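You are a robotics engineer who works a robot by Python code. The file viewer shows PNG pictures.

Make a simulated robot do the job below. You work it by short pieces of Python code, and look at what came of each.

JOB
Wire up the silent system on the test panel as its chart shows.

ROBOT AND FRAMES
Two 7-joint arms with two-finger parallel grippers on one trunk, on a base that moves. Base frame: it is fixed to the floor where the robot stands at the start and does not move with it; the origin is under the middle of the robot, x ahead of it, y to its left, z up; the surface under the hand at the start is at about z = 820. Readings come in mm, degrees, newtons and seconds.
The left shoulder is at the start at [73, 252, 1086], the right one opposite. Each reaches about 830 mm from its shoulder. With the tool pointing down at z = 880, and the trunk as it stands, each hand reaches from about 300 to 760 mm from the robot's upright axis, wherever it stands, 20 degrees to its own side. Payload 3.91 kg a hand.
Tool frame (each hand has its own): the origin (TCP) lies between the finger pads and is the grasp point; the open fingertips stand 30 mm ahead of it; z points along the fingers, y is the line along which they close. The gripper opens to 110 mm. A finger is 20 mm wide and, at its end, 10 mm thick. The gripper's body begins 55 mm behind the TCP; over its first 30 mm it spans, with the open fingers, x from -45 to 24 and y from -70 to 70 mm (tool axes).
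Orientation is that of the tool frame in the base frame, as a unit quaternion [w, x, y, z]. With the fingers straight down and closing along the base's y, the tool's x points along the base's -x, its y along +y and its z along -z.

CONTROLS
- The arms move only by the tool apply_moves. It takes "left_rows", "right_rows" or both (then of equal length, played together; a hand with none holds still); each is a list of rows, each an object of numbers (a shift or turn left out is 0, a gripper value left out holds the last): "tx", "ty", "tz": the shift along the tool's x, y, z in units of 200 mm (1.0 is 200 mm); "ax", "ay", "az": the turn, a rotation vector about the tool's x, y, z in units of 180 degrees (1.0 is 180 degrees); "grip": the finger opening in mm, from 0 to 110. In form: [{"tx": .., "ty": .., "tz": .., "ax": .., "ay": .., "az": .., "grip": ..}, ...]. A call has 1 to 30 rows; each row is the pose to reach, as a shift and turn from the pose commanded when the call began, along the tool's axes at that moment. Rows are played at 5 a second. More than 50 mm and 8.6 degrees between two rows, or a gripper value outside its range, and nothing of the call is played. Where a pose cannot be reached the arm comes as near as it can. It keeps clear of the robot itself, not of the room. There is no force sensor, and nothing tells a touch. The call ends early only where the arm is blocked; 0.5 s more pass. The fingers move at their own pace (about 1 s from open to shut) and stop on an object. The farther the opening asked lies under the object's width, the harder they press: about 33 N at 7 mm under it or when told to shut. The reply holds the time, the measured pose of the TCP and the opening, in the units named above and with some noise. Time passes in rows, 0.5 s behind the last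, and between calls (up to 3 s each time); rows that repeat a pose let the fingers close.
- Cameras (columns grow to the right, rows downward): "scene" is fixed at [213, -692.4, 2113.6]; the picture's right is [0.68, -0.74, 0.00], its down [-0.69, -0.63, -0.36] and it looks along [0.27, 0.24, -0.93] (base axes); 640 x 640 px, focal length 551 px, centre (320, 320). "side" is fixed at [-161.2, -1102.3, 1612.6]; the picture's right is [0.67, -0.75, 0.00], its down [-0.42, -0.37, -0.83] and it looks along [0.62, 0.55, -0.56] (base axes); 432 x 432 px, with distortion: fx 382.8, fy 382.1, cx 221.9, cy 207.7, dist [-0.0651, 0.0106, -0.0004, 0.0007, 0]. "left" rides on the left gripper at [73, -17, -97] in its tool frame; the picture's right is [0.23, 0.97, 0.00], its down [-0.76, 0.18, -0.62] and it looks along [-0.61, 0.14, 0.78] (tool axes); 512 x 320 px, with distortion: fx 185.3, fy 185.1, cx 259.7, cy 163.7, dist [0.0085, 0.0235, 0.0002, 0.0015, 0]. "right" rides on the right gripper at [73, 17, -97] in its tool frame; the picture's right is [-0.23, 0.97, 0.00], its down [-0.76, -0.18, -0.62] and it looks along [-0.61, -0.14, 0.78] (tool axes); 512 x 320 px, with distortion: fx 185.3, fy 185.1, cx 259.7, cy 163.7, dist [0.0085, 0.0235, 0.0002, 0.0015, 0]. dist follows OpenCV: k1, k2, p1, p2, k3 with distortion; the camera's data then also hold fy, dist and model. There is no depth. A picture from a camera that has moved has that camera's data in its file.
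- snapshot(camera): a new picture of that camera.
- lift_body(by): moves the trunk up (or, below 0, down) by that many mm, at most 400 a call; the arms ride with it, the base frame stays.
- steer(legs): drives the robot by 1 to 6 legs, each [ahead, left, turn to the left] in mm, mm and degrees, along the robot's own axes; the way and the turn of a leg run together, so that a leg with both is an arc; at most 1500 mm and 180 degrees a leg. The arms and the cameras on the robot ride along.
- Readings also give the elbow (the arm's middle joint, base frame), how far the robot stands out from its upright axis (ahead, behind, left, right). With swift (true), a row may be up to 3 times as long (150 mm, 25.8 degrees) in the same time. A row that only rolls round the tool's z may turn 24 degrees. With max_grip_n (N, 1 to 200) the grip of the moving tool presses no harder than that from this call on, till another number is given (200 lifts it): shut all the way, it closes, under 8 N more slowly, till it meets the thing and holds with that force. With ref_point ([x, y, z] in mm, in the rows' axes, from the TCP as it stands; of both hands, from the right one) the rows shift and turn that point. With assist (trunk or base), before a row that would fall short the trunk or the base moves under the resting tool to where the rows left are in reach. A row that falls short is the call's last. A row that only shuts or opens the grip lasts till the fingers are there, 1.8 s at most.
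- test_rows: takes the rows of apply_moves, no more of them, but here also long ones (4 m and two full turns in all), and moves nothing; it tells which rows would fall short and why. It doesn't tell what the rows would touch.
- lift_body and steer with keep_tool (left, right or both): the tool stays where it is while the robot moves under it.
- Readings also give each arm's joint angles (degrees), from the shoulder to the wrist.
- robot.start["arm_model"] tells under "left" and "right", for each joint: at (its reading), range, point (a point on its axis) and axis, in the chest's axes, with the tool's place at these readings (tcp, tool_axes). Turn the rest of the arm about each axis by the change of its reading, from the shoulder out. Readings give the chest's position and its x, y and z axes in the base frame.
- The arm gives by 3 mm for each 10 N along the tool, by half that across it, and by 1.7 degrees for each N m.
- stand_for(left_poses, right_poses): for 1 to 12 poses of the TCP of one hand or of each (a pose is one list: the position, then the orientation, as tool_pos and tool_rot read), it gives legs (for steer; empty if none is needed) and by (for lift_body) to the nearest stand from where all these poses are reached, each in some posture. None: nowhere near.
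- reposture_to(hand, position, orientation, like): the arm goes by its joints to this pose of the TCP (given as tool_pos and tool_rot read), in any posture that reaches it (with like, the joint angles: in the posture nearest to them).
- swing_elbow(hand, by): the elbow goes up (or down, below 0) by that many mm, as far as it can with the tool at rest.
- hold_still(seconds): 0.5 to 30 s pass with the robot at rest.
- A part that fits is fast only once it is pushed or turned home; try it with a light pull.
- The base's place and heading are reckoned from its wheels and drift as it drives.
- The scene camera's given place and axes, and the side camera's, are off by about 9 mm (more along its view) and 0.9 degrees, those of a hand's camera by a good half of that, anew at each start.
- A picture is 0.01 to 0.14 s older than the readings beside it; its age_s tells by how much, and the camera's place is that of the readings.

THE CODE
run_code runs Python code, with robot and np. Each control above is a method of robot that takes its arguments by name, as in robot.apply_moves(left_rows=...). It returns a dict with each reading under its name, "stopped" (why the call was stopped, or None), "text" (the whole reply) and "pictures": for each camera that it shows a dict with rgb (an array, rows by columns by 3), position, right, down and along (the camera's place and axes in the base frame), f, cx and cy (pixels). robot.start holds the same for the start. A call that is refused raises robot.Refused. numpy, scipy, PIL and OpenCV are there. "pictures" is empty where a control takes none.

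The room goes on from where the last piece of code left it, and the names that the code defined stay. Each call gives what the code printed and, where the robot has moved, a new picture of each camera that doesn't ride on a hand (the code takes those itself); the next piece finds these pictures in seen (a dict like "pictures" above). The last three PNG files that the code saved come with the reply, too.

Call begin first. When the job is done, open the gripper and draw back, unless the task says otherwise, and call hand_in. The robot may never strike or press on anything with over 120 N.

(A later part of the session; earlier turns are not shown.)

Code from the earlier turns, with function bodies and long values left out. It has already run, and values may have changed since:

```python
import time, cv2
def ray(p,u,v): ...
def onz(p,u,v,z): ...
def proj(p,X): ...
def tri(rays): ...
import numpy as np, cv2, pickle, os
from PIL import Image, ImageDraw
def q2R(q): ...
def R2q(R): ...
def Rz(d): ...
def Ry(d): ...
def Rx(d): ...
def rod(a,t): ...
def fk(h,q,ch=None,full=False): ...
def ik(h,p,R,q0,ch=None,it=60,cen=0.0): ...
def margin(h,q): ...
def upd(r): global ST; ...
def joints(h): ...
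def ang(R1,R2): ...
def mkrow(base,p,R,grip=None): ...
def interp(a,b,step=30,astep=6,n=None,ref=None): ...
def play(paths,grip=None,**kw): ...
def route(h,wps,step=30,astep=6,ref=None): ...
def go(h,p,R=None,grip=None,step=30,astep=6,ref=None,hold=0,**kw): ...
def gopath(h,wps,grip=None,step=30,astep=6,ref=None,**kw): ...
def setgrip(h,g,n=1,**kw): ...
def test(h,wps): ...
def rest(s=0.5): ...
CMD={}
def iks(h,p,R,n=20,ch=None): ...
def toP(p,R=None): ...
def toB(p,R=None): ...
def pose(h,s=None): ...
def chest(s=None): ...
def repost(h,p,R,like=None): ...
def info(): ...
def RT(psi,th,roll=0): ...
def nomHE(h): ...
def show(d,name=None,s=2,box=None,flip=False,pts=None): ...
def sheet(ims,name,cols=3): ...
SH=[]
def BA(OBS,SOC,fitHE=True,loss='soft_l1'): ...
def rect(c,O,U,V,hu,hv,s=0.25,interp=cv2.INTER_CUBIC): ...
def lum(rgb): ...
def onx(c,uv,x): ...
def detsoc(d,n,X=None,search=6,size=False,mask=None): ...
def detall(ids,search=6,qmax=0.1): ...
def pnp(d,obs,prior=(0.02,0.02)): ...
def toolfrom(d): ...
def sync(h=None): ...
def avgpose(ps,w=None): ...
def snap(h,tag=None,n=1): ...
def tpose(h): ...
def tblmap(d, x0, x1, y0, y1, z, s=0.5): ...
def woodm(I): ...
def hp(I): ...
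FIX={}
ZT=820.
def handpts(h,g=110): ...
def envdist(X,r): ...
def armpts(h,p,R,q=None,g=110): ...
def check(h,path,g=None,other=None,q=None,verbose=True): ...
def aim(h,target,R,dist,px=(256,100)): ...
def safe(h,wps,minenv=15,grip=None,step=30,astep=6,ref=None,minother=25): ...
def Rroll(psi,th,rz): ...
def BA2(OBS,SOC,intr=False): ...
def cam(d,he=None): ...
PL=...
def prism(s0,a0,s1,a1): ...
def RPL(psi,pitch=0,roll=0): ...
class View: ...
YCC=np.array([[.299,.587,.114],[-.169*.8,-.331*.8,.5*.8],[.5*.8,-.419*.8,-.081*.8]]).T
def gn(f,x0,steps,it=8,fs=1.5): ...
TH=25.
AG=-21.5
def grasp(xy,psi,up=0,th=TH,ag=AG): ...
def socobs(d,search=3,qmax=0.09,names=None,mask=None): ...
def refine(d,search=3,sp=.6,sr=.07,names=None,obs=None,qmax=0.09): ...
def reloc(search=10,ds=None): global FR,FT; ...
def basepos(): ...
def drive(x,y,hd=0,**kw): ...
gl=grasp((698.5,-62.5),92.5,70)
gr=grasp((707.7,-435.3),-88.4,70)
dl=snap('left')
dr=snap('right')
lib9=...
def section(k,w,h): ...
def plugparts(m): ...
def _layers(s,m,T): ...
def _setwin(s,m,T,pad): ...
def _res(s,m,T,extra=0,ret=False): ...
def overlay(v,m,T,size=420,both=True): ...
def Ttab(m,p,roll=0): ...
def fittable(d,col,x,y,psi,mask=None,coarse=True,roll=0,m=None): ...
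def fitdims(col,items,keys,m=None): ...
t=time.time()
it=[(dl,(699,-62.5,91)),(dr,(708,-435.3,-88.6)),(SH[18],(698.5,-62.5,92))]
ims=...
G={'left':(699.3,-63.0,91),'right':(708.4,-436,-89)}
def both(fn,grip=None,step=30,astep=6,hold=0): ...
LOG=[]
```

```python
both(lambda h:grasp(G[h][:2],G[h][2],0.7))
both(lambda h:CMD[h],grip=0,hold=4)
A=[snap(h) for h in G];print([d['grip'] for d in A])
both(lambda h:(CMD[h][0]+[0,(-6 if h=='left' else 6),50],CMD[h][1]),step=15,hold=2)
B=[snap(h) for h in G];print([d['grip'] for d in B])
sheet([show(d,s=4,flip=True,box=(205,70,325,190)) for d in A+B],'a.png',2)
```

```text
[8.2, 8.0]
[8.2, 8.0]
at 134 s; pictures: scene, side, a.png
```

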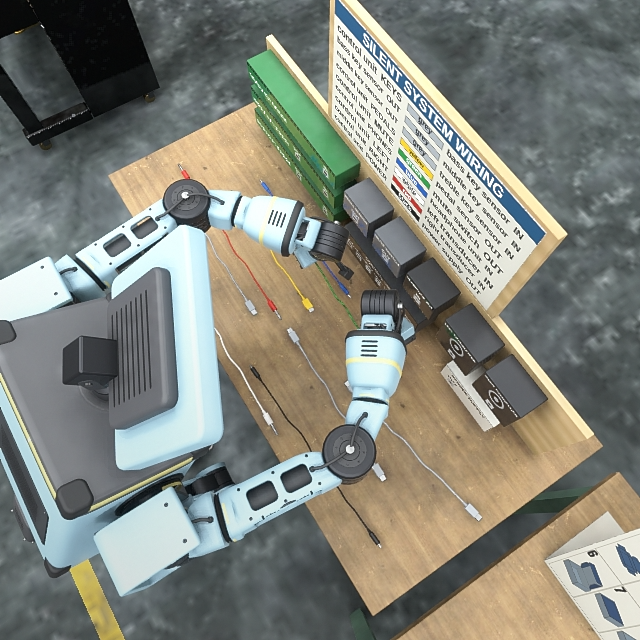

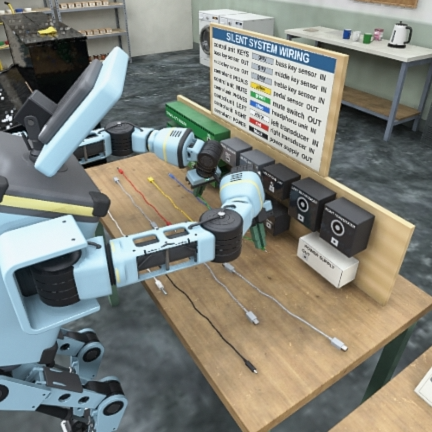

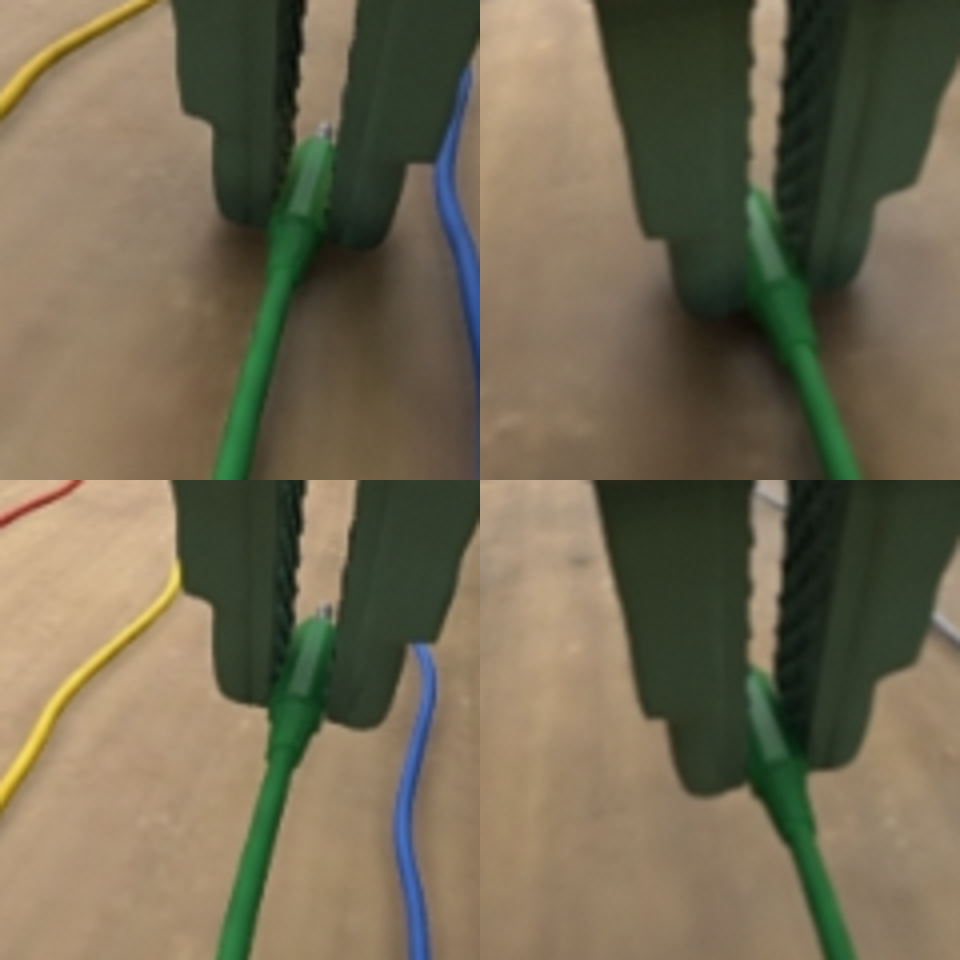

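```python
def bothsafe(W,step=25,astep=5,minenv=10,minother=15,ref=(0,0,25),grip=None,dry=False):
    # W: dict hand-> list of waypoints (equal count); synchronised
    paths={h:[] for h in W};cur={h:CMD[h] for h in W}
    for k in range(len(next(iter(W.values())))):
        w={h:(np.array(W[h][k][0],float),W[h][k][1]) for h in W}
        n=max(len(interp(cur[h],w[h],step,astep,ref=ref)) for h in W)
        for h in W: paths[h]+=interp(cur[h],w[h],n=n,ref=ref);cur[h]=w[h]
    q={h:joints(h) for h in CMD};de=da=mm=1e9;em=0
    for i in range(len(next(iter(paths.values())))):
        P={}
        for h in CMD:
            p,R=paths[h][i] if h in paths else CMD[h]
            q[h],e=ik(h,p,R,q[h],it=15);P[h]=armpts(h,p,R,q[h],ST[h+'_grip_width'] if grip is None or h not in paths else max(grip,ST[h+'_grip_width']))
            if h in paths: de=min(de,envdist(*P[h]).min());em=max(em,e);mm=min(mm,margin(h,q[h]))
        (X,r),(Y,s)=P['left'],P['right'];da=min(da,(np.linalg.norm(X[:,None]-Y[None],axis=2)-r[:,None]-s[None]).min())
    n=len(next(iter(paths.values())));k=max(1,int(np.ceil(n/28)))
    t=robot.test_rows(**{h+'_rows':[mkrow(CMD[h],p,R) for p,R in v[k-1::k]+[v[-1]]] for h,v in paths.items()})['text']
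    ok=t.startswith('every row') and de>=minenv and da>=minother
    if dry or not ok: print('env %.0f other %.0f margin %.0f ikerr %.1f'%(de,da,mm,em),t,{h:np.round(q[h]) for h in W})
    if dry:return ok
    if not ok: raise RuntimeError('not played')
    return play(paths,grip)
bothsafe({'left':[grasp((660,-110),60,110),grasp((660,-160),0,130)],'right':[grasp((660,-390),-60,110),grasp((660,-340),0,130)]})
rest(1);info()
C=[snap(h) for h in G]
sheet([show(d,s=4,flip=True,box=(205,70,325,190)) for d in C],'a.png',2)
sheet([show(d,s=1.5,flip=True) for d in C],'b.png',2)
show(snap('side'),'c.png',5,box=(120,120,320,320))
```

```text
env 28 other -38 margin 9 ikerr 0.4 every row is in reach {'left': array([126.,  28., -92., 103.,  72., -84.,  76.]), 'right': array([124.,  27., -90., 103.,  71., -85.,  76.])}
Traceback (most recent call last):
  File "code27", line 24, in <module>
    bothsafe({'left':[grasp((660,-110),60,110),grasp((660,-160),0,130)],'right':[grasp((660,-390),-60,110),grasp((660,-340),0,130)]})
    ~~~~~~~~^^^^^^^^^^^^^^^^^^^^^^^^^^^^^^^^^^^^^^^^^^^^^^^^^^^^^^^^^^^^^^^^^^^^^^^^^^^^^^^^^^^^^^^^^^^^^^^^^^^^^^^^^^^^^^^^^^^^^^^^^
  File "code27", line 22, in bothsafe
    if not ok: raise RuntimeError('not played')
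               ^^^^^^^^^^^^^^^^^^^^^^^^^^^^^^^^
RuntimeError: not played
at 134 s; pictures: scene, side
```

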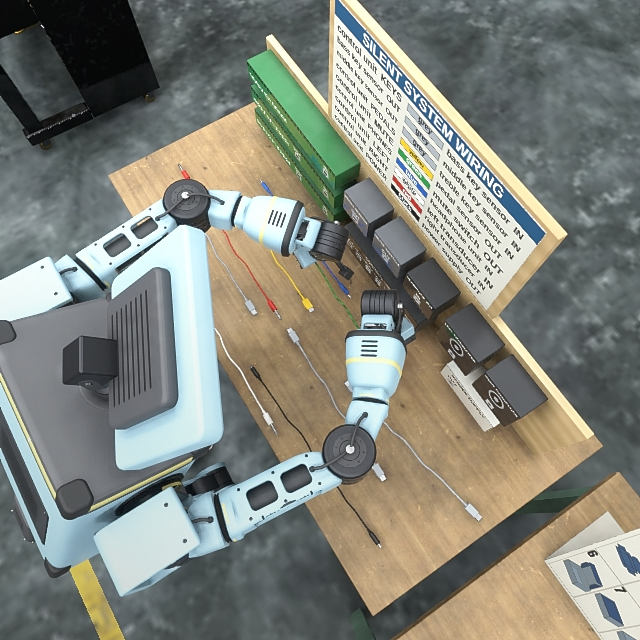

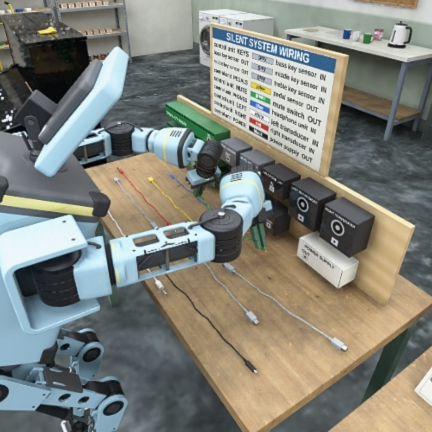

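```python
def pair(x,yc,S,psi,up,dx=0):
    return grasp((x+dx,yc+S/2),psi,up),grasp((x-dx,yc-S/2),-psi,up)
def pairW(L): 
    P=[pair(*a) for a in L];return {'left':[p[0] for p in P],'right':[p[1] for p in P]}
bothsafe(pairW([(680,-250,352,65,90),(660,-250,305,30,120),(660,-250,220,0,130)]))
rest(1);info()
C=[snap(h) for h in G]
sheet([show(d,s=4,flip=True,box=(205,70,325,190)) for d in C],'a.png',2)
sheet([show(d,s=1.5,flip=True) for d in C],'b.png',2)
show(snap('side'),'c.png',5,box=(120,120,320,320))
```

```text
left [ 649.2  -140.21  981.  ] err [ 0.32 -0.21 -0.42] 0.13 g 8.2 q [125.8  30.9 -91.9 104.4  72.3 -83.2  75. ] elb [ 452.21  145.28 1149.5 ]
right [ 650.06 -360.96  981.4 ] err [ 1.17 -0.96 -0.02] 0.1 g 8.0 q [124.3  30.6 -90.  104.3  71.1 -84.5  74.5] elb [ 455.23 -648.18 1143.4 ]
base [  87.09 -251.72] -14.6 chest [ 137.68 -250.37 1124.  ] trunk [-378.0, 137.0] t 139.4
at 139 s; pictures: scene, side, a.png, b.png, c.png
```

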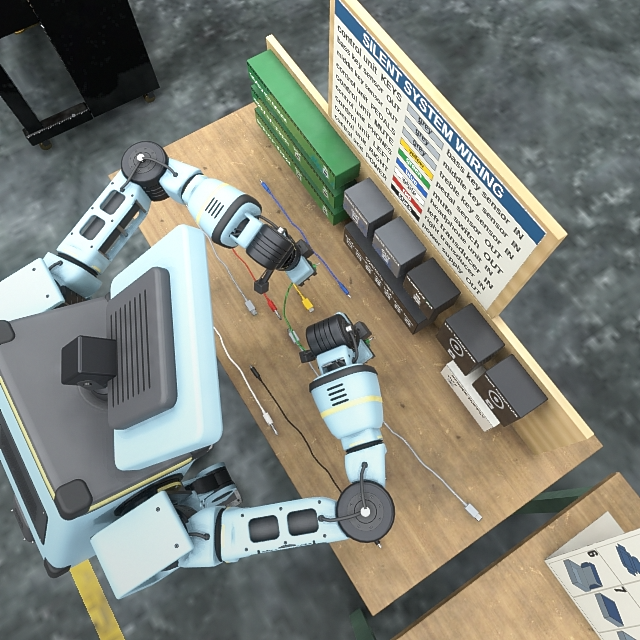

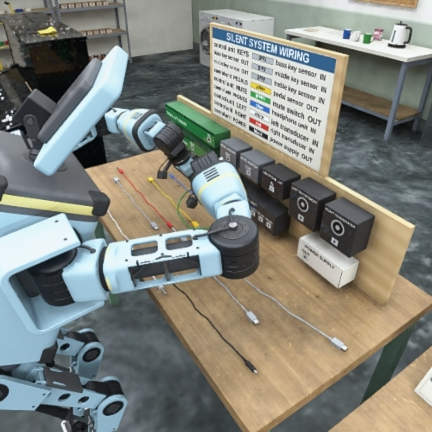

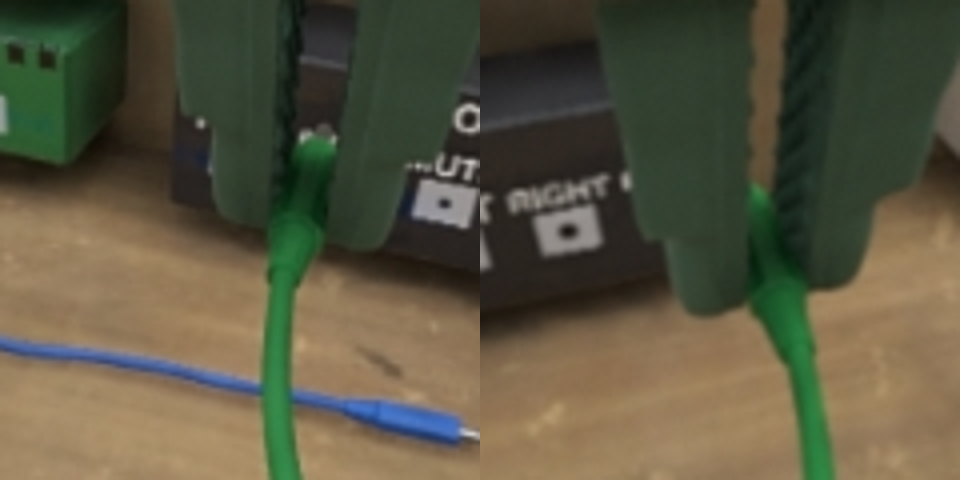

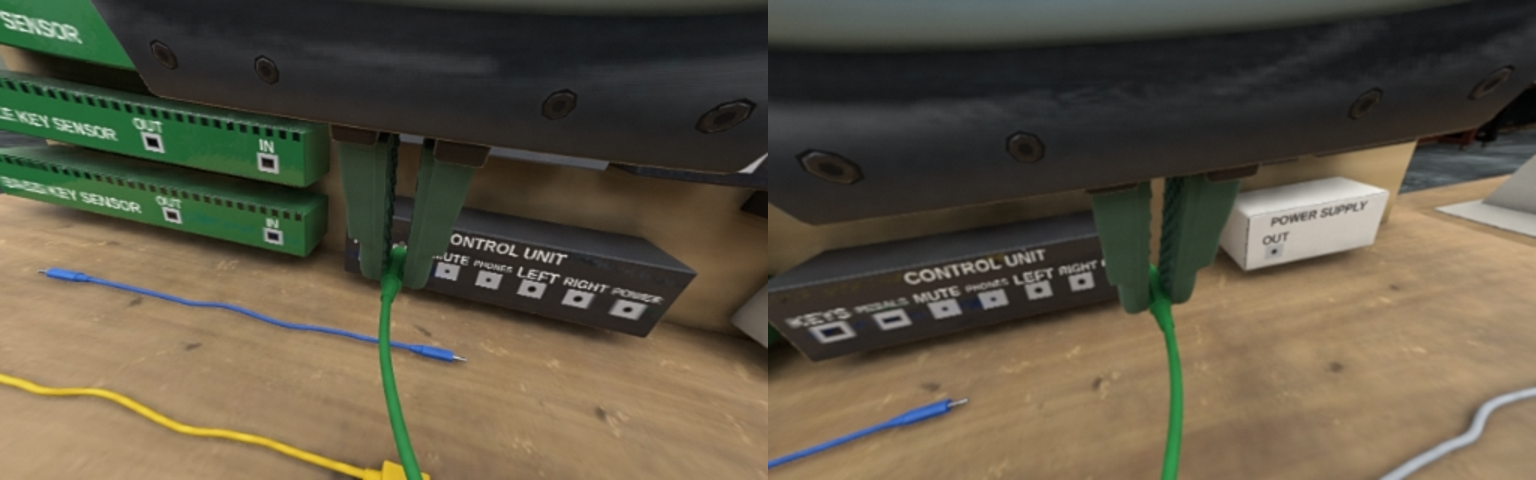

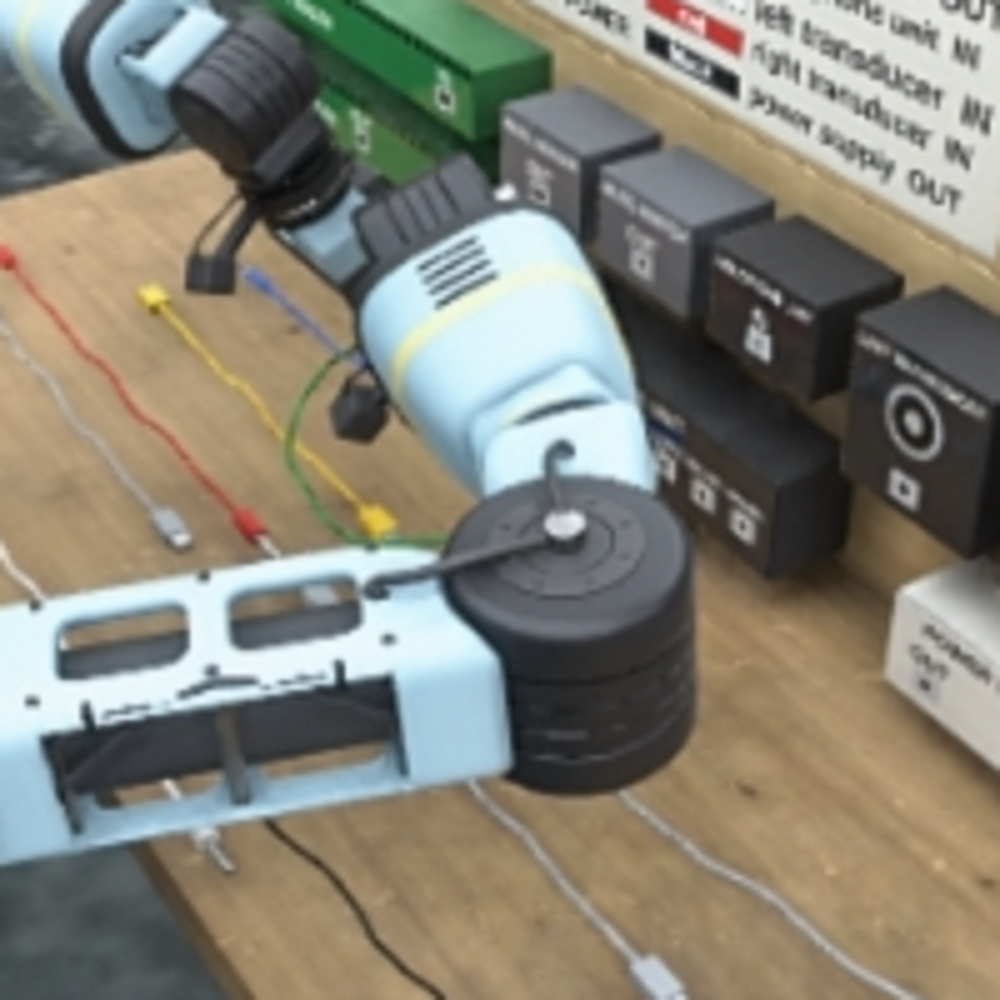

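```python
bothsafe(pairW([(690,-250,190,-20,120)]))
rest(0.5);info()
C=[snap(h) for h in G]
for d in C: print(refine(d),len(d['obs']),d.get('rms'))
def inhand_nom(m,th=TH,ag=AG,up=0.7):
    p,R=grasp((0,0),0,up,th,ag);T=Ttab(m,(0,0,0));return R.T@(T[0]-p),R.T@T[1]
def Tw(tool,Th): return tool[0]+tool[1]@Th[0],tool[1]@Th[1]
m=PL['green'];IH={h:inhand_nom(m) for h in G};ims=[]
for k,h in enumerate(G):
    T=Tw(C[k]['tool'],IH[h])
    for d in (C[k],C[1-k]): ims+=overlay(View(d,m,T,4),m,T,390)
sheet(ims,'a.png',4)
sheet([show(d,s=1.5,flip=True) for d in C],'b.png',2)
```

```text
left [ 679.52 -150.73  971.9 ] err [-0.04  0.47  0.48] 0.18 g 8.2 q [122.8  31.1 -90.3  97.6  75.  -74.2  48.9] elb [ 452.25  149.11 1135.2 ]
right [ 679.71 -348.62  971.5 ] err [0.15 0.18 0.08] 0.37 g 8.0 q [121.3  30.7 -88.4  97.4  73.9 -75.4  48.8] elb [ 456.4  -645.92 1129.8 ]
base [  87.09 -251.72] -14.6 chest [ 137.58 -250.4  1124.  ] trunk [-378.0, 137.0] t 141.2
[-0.6   0.56 -0.63 -0.05  0.   -0.01] 6 0.0339775670617739
[-0.63  0.33 -0.32 -0.01  0.02  0.01] 6 0.04246340237458836
at 141 s; pictures: scene, side, a.png, b.png
```

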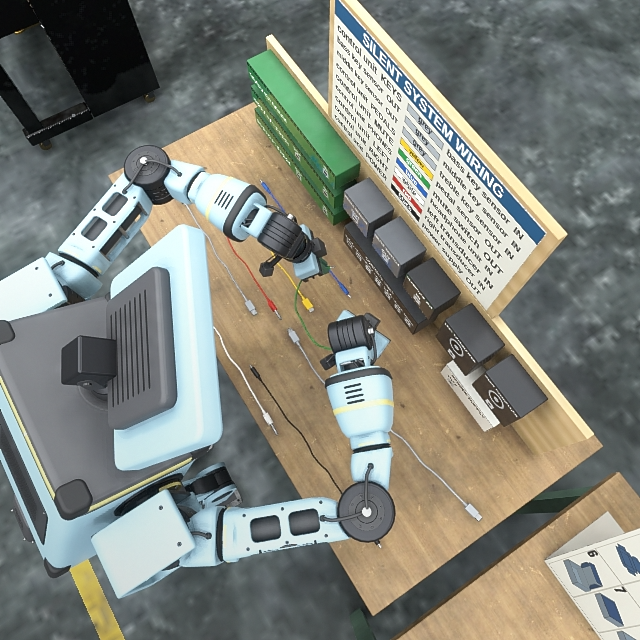

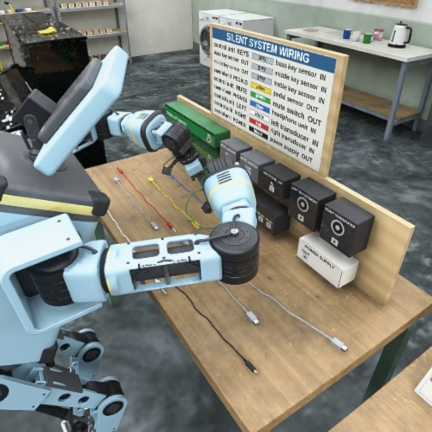

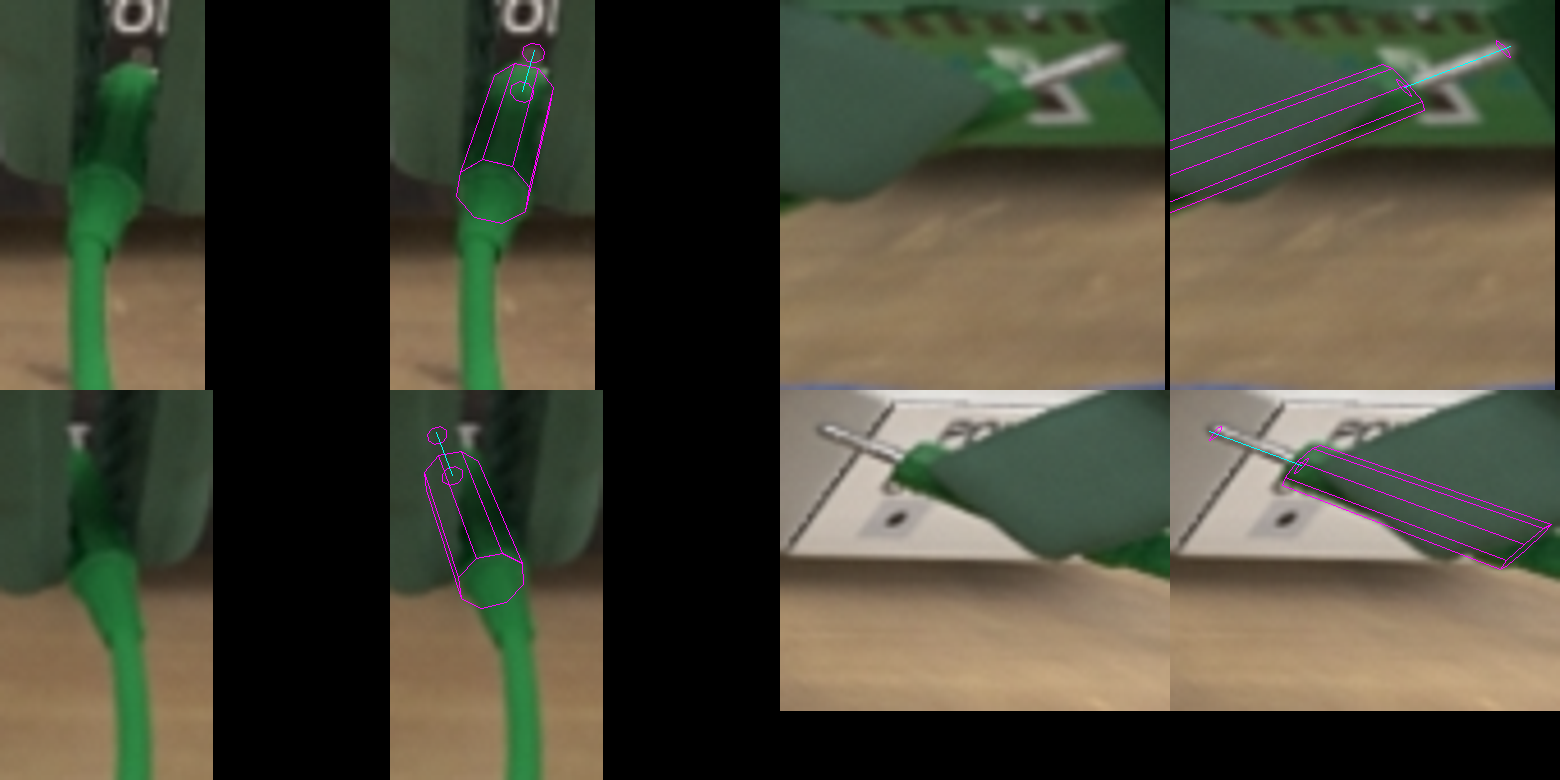

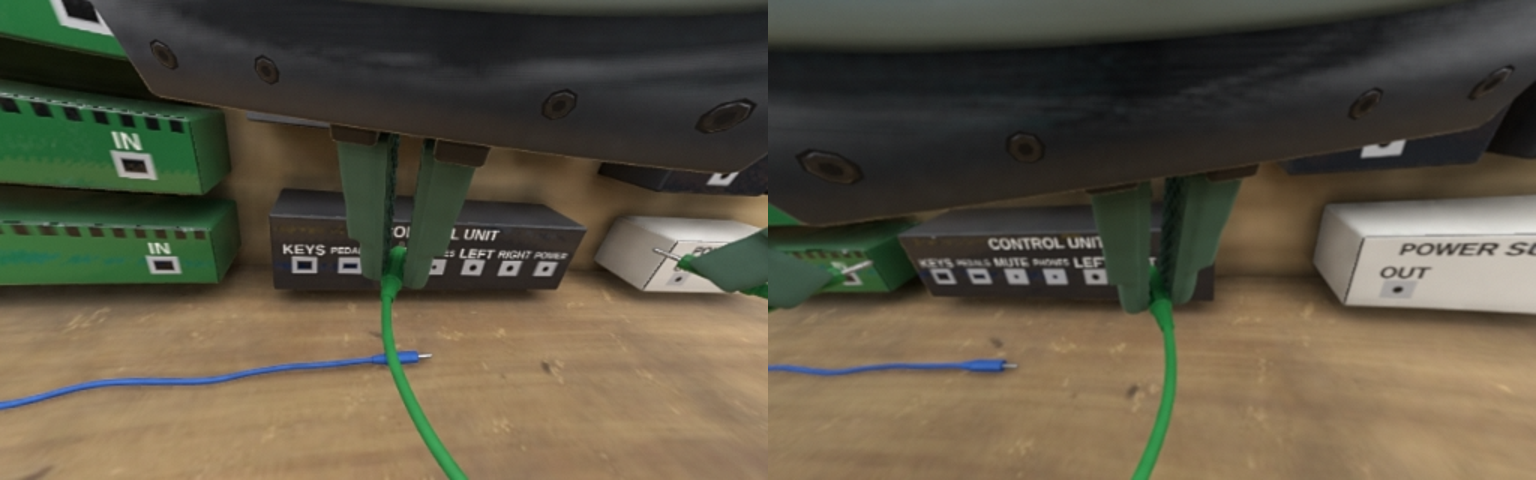

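```python
bothsafe(pairW([(660,-250,220,0,130),(600,-250,305,30,120),(540,-250,352,65,100),(480,-250,364,90,80)]))
drive(60,40)
x0=basepos()[0];print(CMD['left'][0],CMD['right'][0])
bothsafe(pairW([(456,40,366,90,40)]))
rest();info()
C=[snap(h) for h in G]
sheet([show(d,s=1.5,flip=True) for d in C],'b.png',2)
```

```text
base [60.44 45.  ] -0.25803986336982376
[457.04 216.37 933.41] [ 454.04 -127.53  933.53]
left [454.96 213.14 889.7 ] err [-1.04  1.26 -1.72] 0.27 g 8.2 q [  87.6   29.4  -87.8  112.2   65.1 -113.9  172.1] elb [ 389.49  433.67 1077.7 ]
right [ 455.74 -131.6   889.9 ] err [-0.26  0.28 -1.52] 0.23 g 8.0 q [  91.6   30.7  -92.5  112.7   67.1 -110.   172.1] elb [ 388.39 -348.67 1098.6 ]
base [60.41 45.09] -14.8 chest [  88.13   45.36 1200.5 ] trunk [-452.0, 63.0] t 153.0
at 153 s; pictures: scene, side, b.png
```

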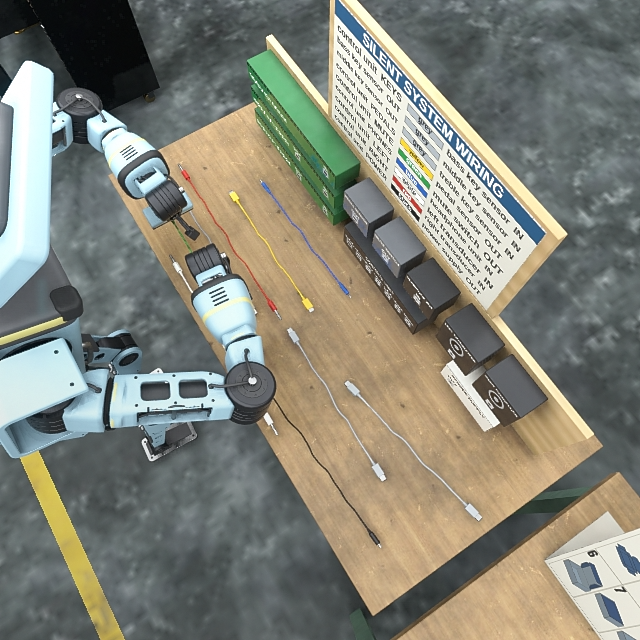

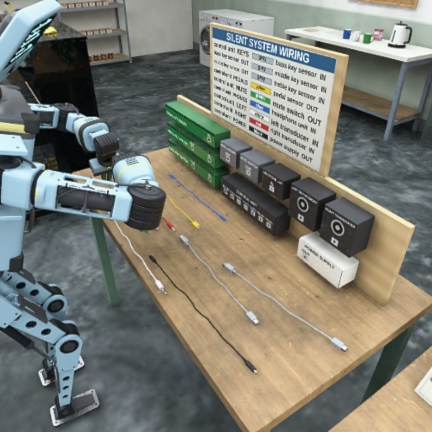

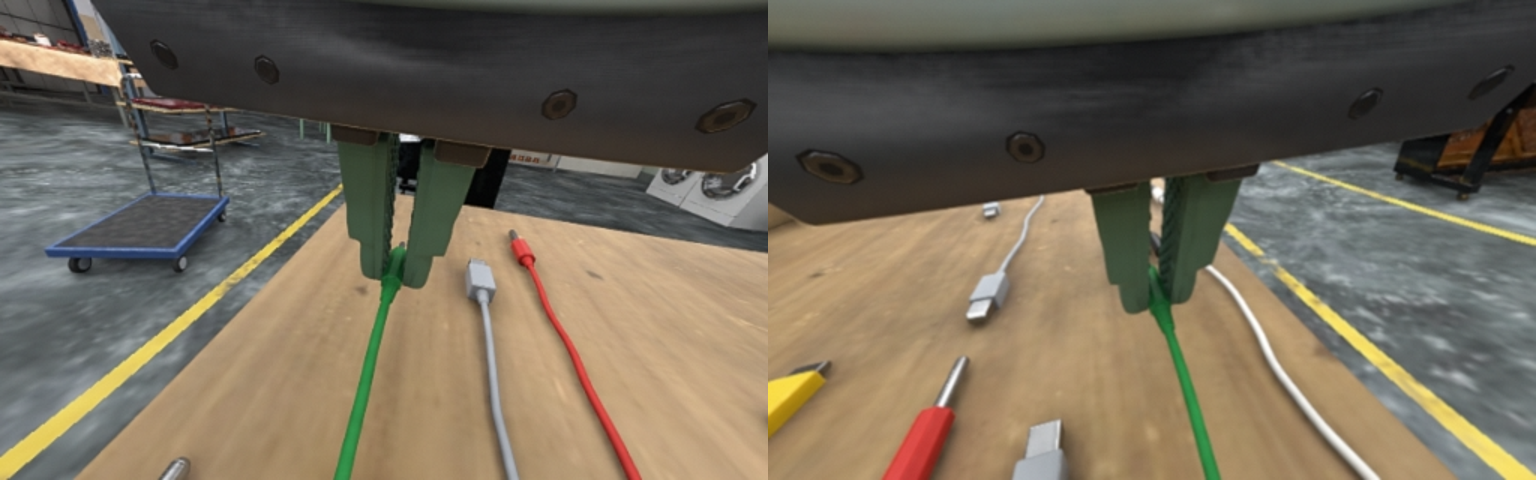

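```python
drive(-20,40,keep_tool='both');info()
bothsafe(pairW([(456,40,366,90,15)]),minenv=-1)
bothsafe(pairW([(456,40,366,90,1.2)]),minenv=-1,step=7)
both(lambda h:CMD[h],grip=24,hold=3)
both(lambda h:(CMD[h][0]+[0,0,70],CMD[h][1]),step=20,hold=1)
C=[snap(h) for h in G];info()
sheet([show(d,s=1.5,flip=True) for d in C],'b.png',2)
```

```text
base [-19.07  42.45] -0.25803986336982376
left [456.72 211.53 889.3 ] err [ 0.44  0.   -0.6 ] 0.1 g 8.2 q [  91.2   25.8  -87.4   95.2   63.5 -109.3  158.6] elb [ 324.07  407.09 1094.2 ]
right [ 457.78 -131.49  888.5 ] err [0.35 0.45 0.21] 0.08 g 8.0 q [  94.5   25.3  -91.8   94.5   66.2 -106.1  159.2] elb [ 327.27 -327.33 1108.  ]
base [-19.07  42.45] -14.8 chest [   7.76   41.35 1201.1 ] trunk [-452.0, 62.0] t 155.9
left [455.51 210.6  922.3 ] err [-0.49 -1.28 -0.32] 0.23 g 24.2 q [  98.9   26.3  -92.1   97.2   71.2 -108.1  161.4] elb [ 335.36  413.74 1131.9 ]
right [ 455.45 -130.86  923.8 ] err [-0.55  1.03  1.18] 0.41 g 24.0 q [  99.6   25.9  -93.    97.1   71.4 -107.2  160.6] elb [ 329.1  -330.79 1135.  ]
base [-19.17  42.43] -14.8 chest [   7.55   41.4  1201.1 ] trunk [-452.0, 62.0] t 160.1
at 160 s; pictures: scene, side, b.png
```

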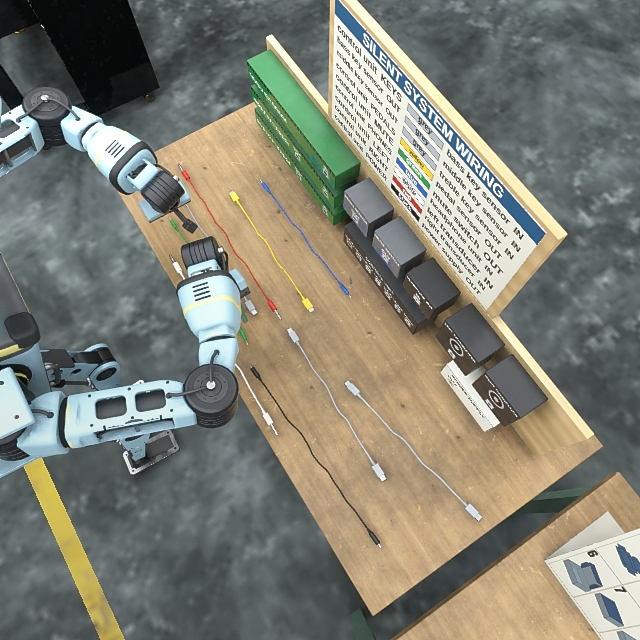

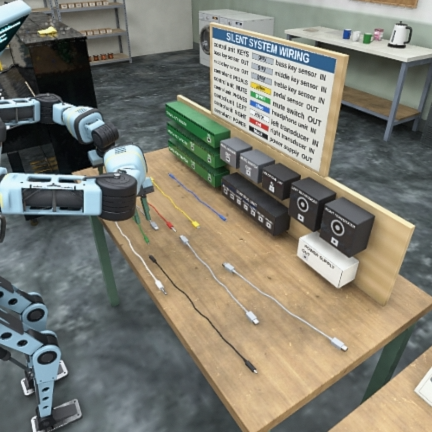

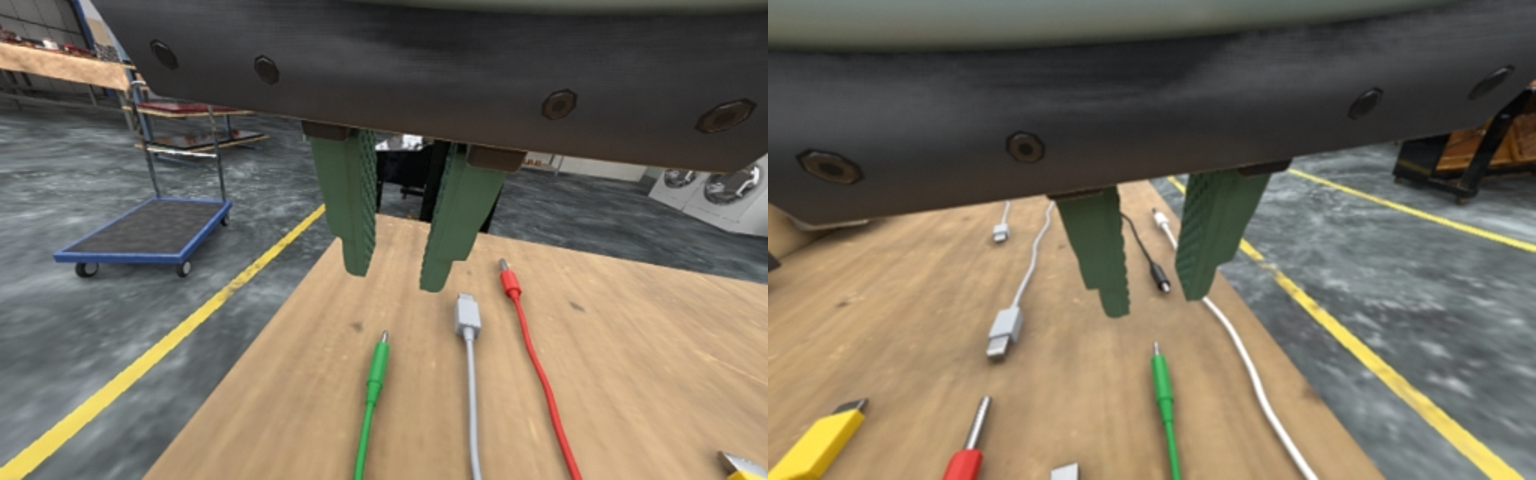

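```python
for nm,uv,z in [('signL',(1365,1395),820),('signL',(1365,1395),950),('signbase',(1520,1280),820),('tbl2',(1545,1182),820)]: print(nm,onz(FIX['scene'],uv[0]/2.5-.5,uv[1]/2.5-.5,z))
PL['grey'].update(rl=11,rr=7.8,r2=5.4,cd=4.2)
for k in('yellow','red','black'):PL[k].update(rl=11,rr=7.8,r2=5.4,cd=4.2)
def hover(col,Gs,up=60,op=None,th=TH,pre=None):
    op=op or PL[col]['w']+16
    W={h:([pre[h]] if pre else [])+[grasp(g[:2],g[2],up,th)] for h,g in Gs.items()}
    bothsafe(W,grip=op,step=30,astep=6);rest(0.5)
    out={};ims=[];ds={}
    for h,g in Gs.items():
        d=snap(h);ds[h]=d;p,T,v,rms=fittable(d,col,*g);out[h]=p;ims+=overlay(v,PL[col],T,380);print(h,d['i'],p,'moved',p-np.array(g),'rms %.1f'%rms)
    sheet(ims,'a.png',4);return out,ds
both(lambda h:(CMD[h][0]+[0,0,50],CMD[h][1]))
drive(60,-560)
G={'left':(606,-413,100.9),'right':(675,-783,-79)}
G,ds=hover('grey',G);info()
sheet([show(d,s=1.5,flip=True) for d in ds.values()],'b.png',2)
```

```text
signL [ 751.87 -947.24  820.  ]
signL [ 715.59 -914.73  950.  ]
signbase [ 929.66 -949.43  820.  ]
tbl2 [1006.9  -898.82  820.  ]
base [  61.43 -559.42] -0.5580398633698227
left 77 [ 611.37 -410.99  100.49] moved [ 5.37  2.01 -0.41] rms 9.9
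right 78 [ 677.92 -779.26  -79.93] moved [ 2.92  3.74 -0.93] rms 8.2
left [ 608.52 -423.08  911.6 ] err [0.42 0.83 0.18] 0.3 g 32.2 q [ 105.5   12.9 -102.7   70.1   81.5  -98.8  159.3] elb [ 439.87 -267.13 1163.9 ]
right [ 672.07 -772.    911.6 ] err [-0.81  0.09  0.18] 0.16 g 32.0 q [ 105.8   17.6 -103.1   64.4   72.3  -90.4  128.2] elb [ 429.23 -886.45 1161.7 ]
base [  61.43 -559.42] -15.1 chest [  90.4  -560.79 1201.7 ] trunk [-452.0, 63.0] t 169.8
at 170 s; pictures: scene, side, a.png, b.png
```

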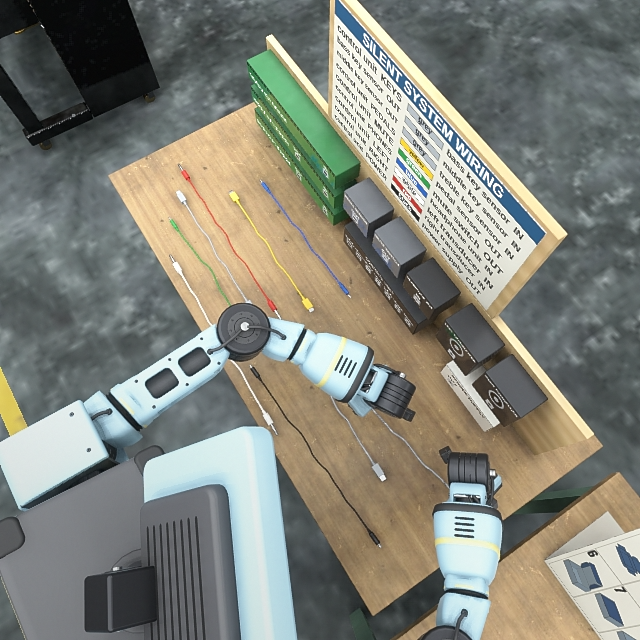

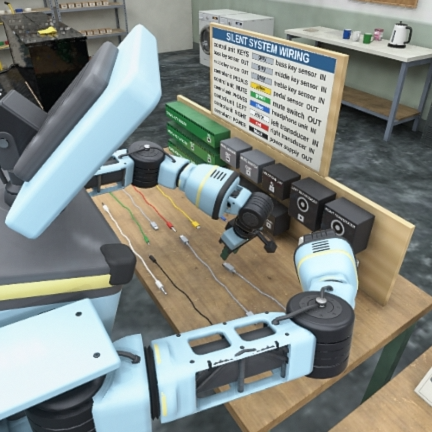

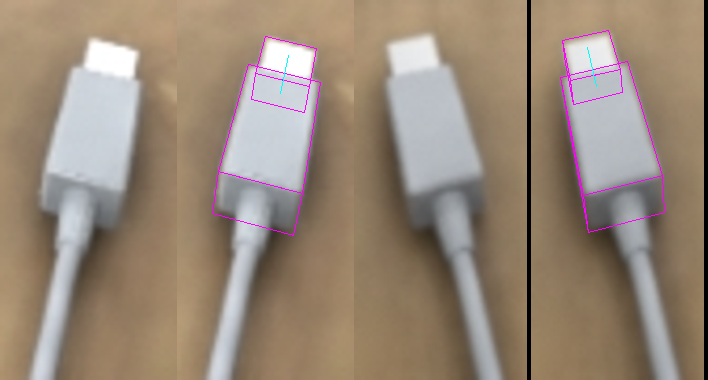

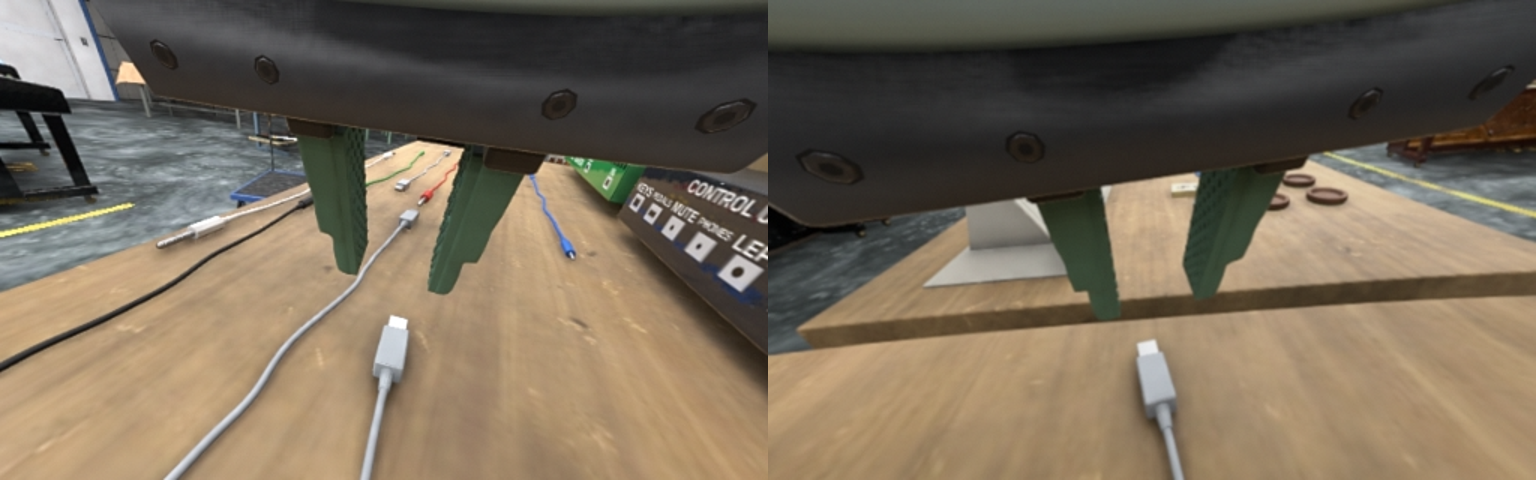

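```python
PRE={}
def pick(col,Gs,th=TH,lift=40,slack=4):
    bothsafe({h:[grasp(g[:2],g[2],20,th)] for h,g in Gs.items()},minenv=-1,step=20);rest(0.5)
    for h,g in Gs.items(): PRE[h,20]=snap(h)
    bothsafe({h:[grasp(g[:2],g[2],0.6,th)] for h,g in Gs.items()},minenv=-1,step=7);rest(0.5)
    for h,g in Gs.items(): PRE[h,0]=snap(h)
    both(lambda h:CMD[h] if h in Gs else None,grip=0,hold=5)
    for h,g in Gs.items(): PRE[h,'c']=snap(h)
    def up(h):
        if h not in Gs:return None
        u=RPL(Gs[h][2])[:,0];return (CMD[h][0]+[0,0,lift]-u*slack,CMD[h][1])
    both(up,step=15,hold=2)
    for h,g in Gs.items(): PRE[h,'l']=snap(h);IH[h]=inhand_nom(PL[col],th)
    print('grip',{h:ST[h+'_grip_width'] for h in Gs})
    sheet([show(PRE[h,k],s=3.5,flip=True,box=(215,80,315,180)) for h in Gs for k in (0,'c','l')],'b.png',3)
pick('grey',G,lift=70)
m,ims=fitdims('grey',[(ds['left'],G['left']),(ds['right'],G['right']),(SH[16],(510.5,280,89.5)),(SH[18],(507,-93,-90.5)),(SH[20],(507,-93,-90.5))],['L','w','h','tl','tw','th','rl','rr'])
sheet(ims[1::2],'a.png',4)
```

```text
grip {'left': 15.0, 'right': 14.9}
grey box {'L': 27.46, 'w': 15.47, 'h': 11.82, 'tl': 11.56, 'tw': 11.35, 'th': 7.51, 'rl': 10.31, 'rr': 6.58} [np.float64(9.3), np.float64(7.4), np.float64(9.6), np.float64(7.9), np.float64(6.4)] [[611.3, -410.8, 100.3], [677.8, -779.1, -79.8], [510.5, 279.7, 89.4], [506.8, -93.4, -90.2], [507.5, -93.9, -91.1]]
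at 176 s; pictures: scene, side, b.png, a.png
```

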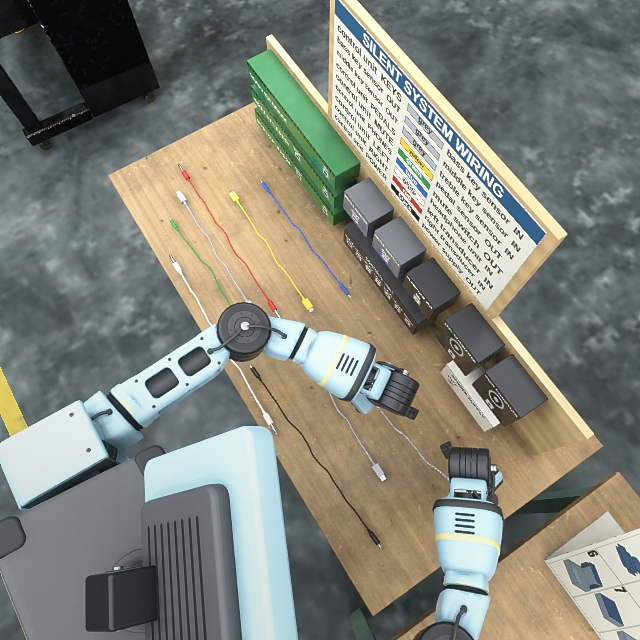

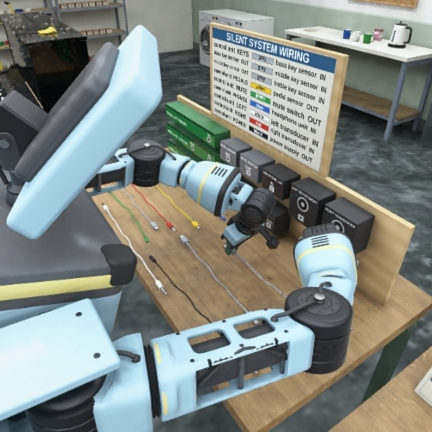

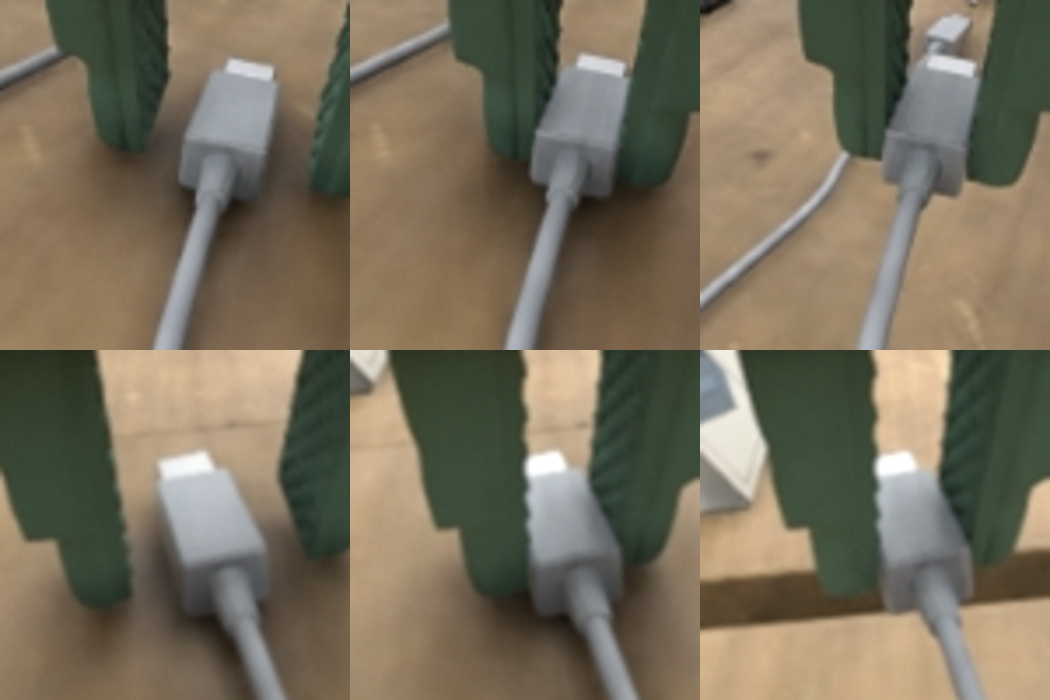

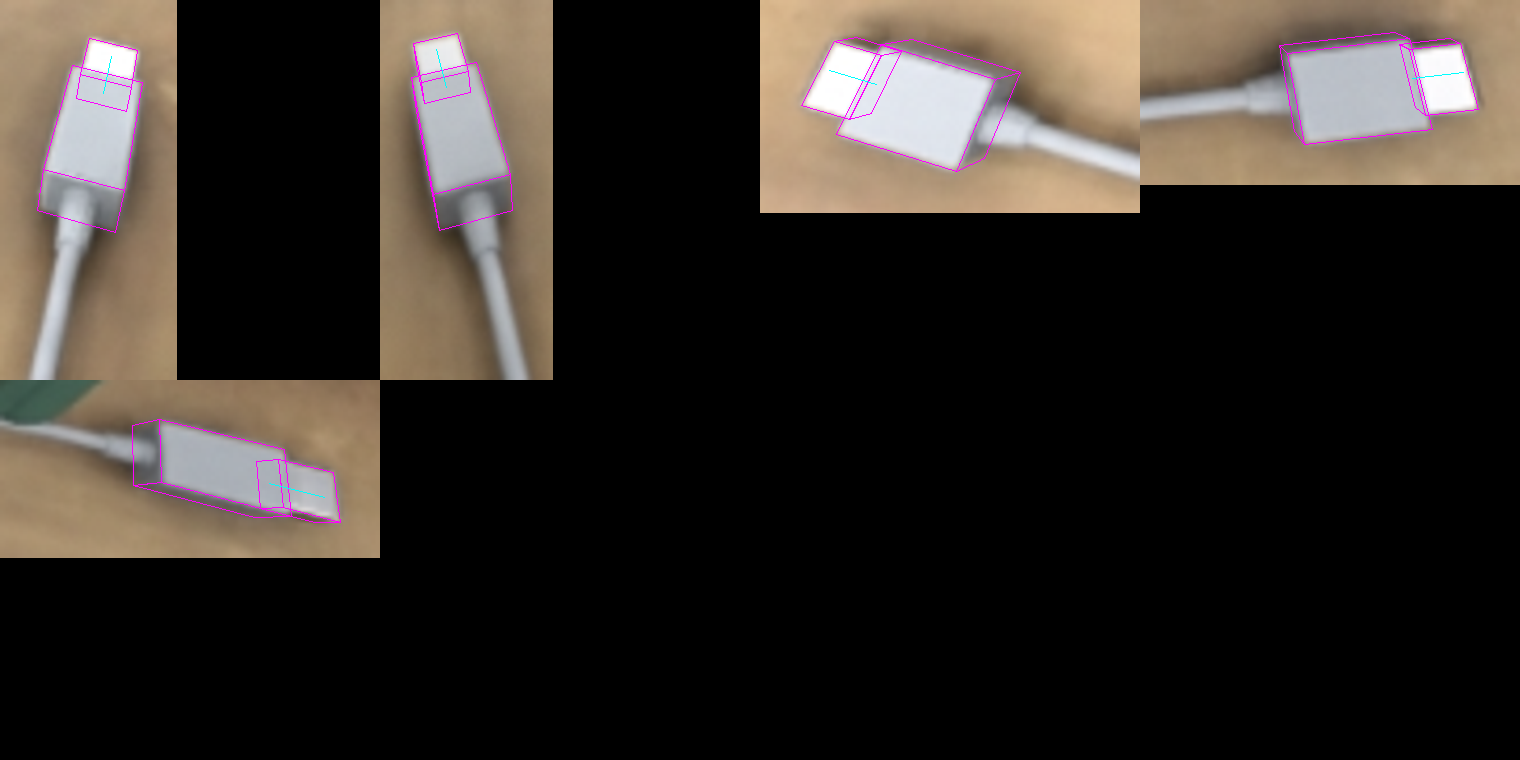

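```python
PL['grey'].update(w=15.7,h=12,L=27.7,tw=11.6,th=7.8,tl=11.8,rl=10.3,rr=6.8)
bothsafe(pairW([(560,-540,367,90,80)]))
drive(0,-490)
def lay(x,yc,S,op):
    bothsafe(pairW([(x,yc,S,90,40)]));bothsafe(pairW([(x,yc,S,90,1.2)]),minenv=-1,step=10)
    both(lambda h:CMD[h],grip=op,hold=3)
    both(lambda h:(CMD[h][0]+[0,0,70],CMD[h][1]),step=20,hold=1)
lay(508,-480,369,32)
C=[snap(h) for h in G]
sheet([show(d,s=1.5,flip=True) for d in C],'b.png',2)
drive(-40,-480)
G={'left':(435,-249,93),'right':(464,-708,-86)}
G,ds=hover('black',G);info()
m,ims=fitdims('black',[(ds['left'],G['left']),(ds['right'],G['right'])],['L','w','tl','tw','rl','rr'])
sheet(ims,'a.png',4)
```

```text
base [   3.49 -490.97] -0.3580398633698234
base [ -39.87 -477.94] -0.5580398633698227
left 89 [ 436.64 -245.81   93.73] moved [1.64 3.19 0.73] rms 8.5
right 90 [ 464.25 -710.61  -86.99] moved [ 0.25 -2.61 -0.99] rms 6.6
left [ 436.02 -259.87  910.4 ] err [ 0.44  0.23 -1.02] 0.32 g 25.9 q [ 107.5   32.6 -105.1   99.8   76.6  -97.8  162.1] elb [ 303.61  -78.4  1168.5 ]
right [ 460.97 -696.59  912.2 ] err [-2.25  0.32  0.78] 0.28 g 25.7 q [ 105.8   29.8 -102.2   94.1   73.   -97.8  151.7] elb [ 305.12 -875.97 1163.7 ]
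base [ -39.9  -477.85] -15.1 chest [ -12.91 -479.94 1201.  ] trunk [-451.0, 64.0] t 187.8
black oct {'L': 27.7, 'w': 10.53, 'tl': 8.53, 'tw': 4.42, 'rl': 10.36, 'rr': 8.15} [np.float64(6.9), np.float64(5.7)] [[436.7, -246.3, 93.6], [464.3, -710.3, -87.0]]
at 188 s; pictures: scene, side, b.png, a.png
```

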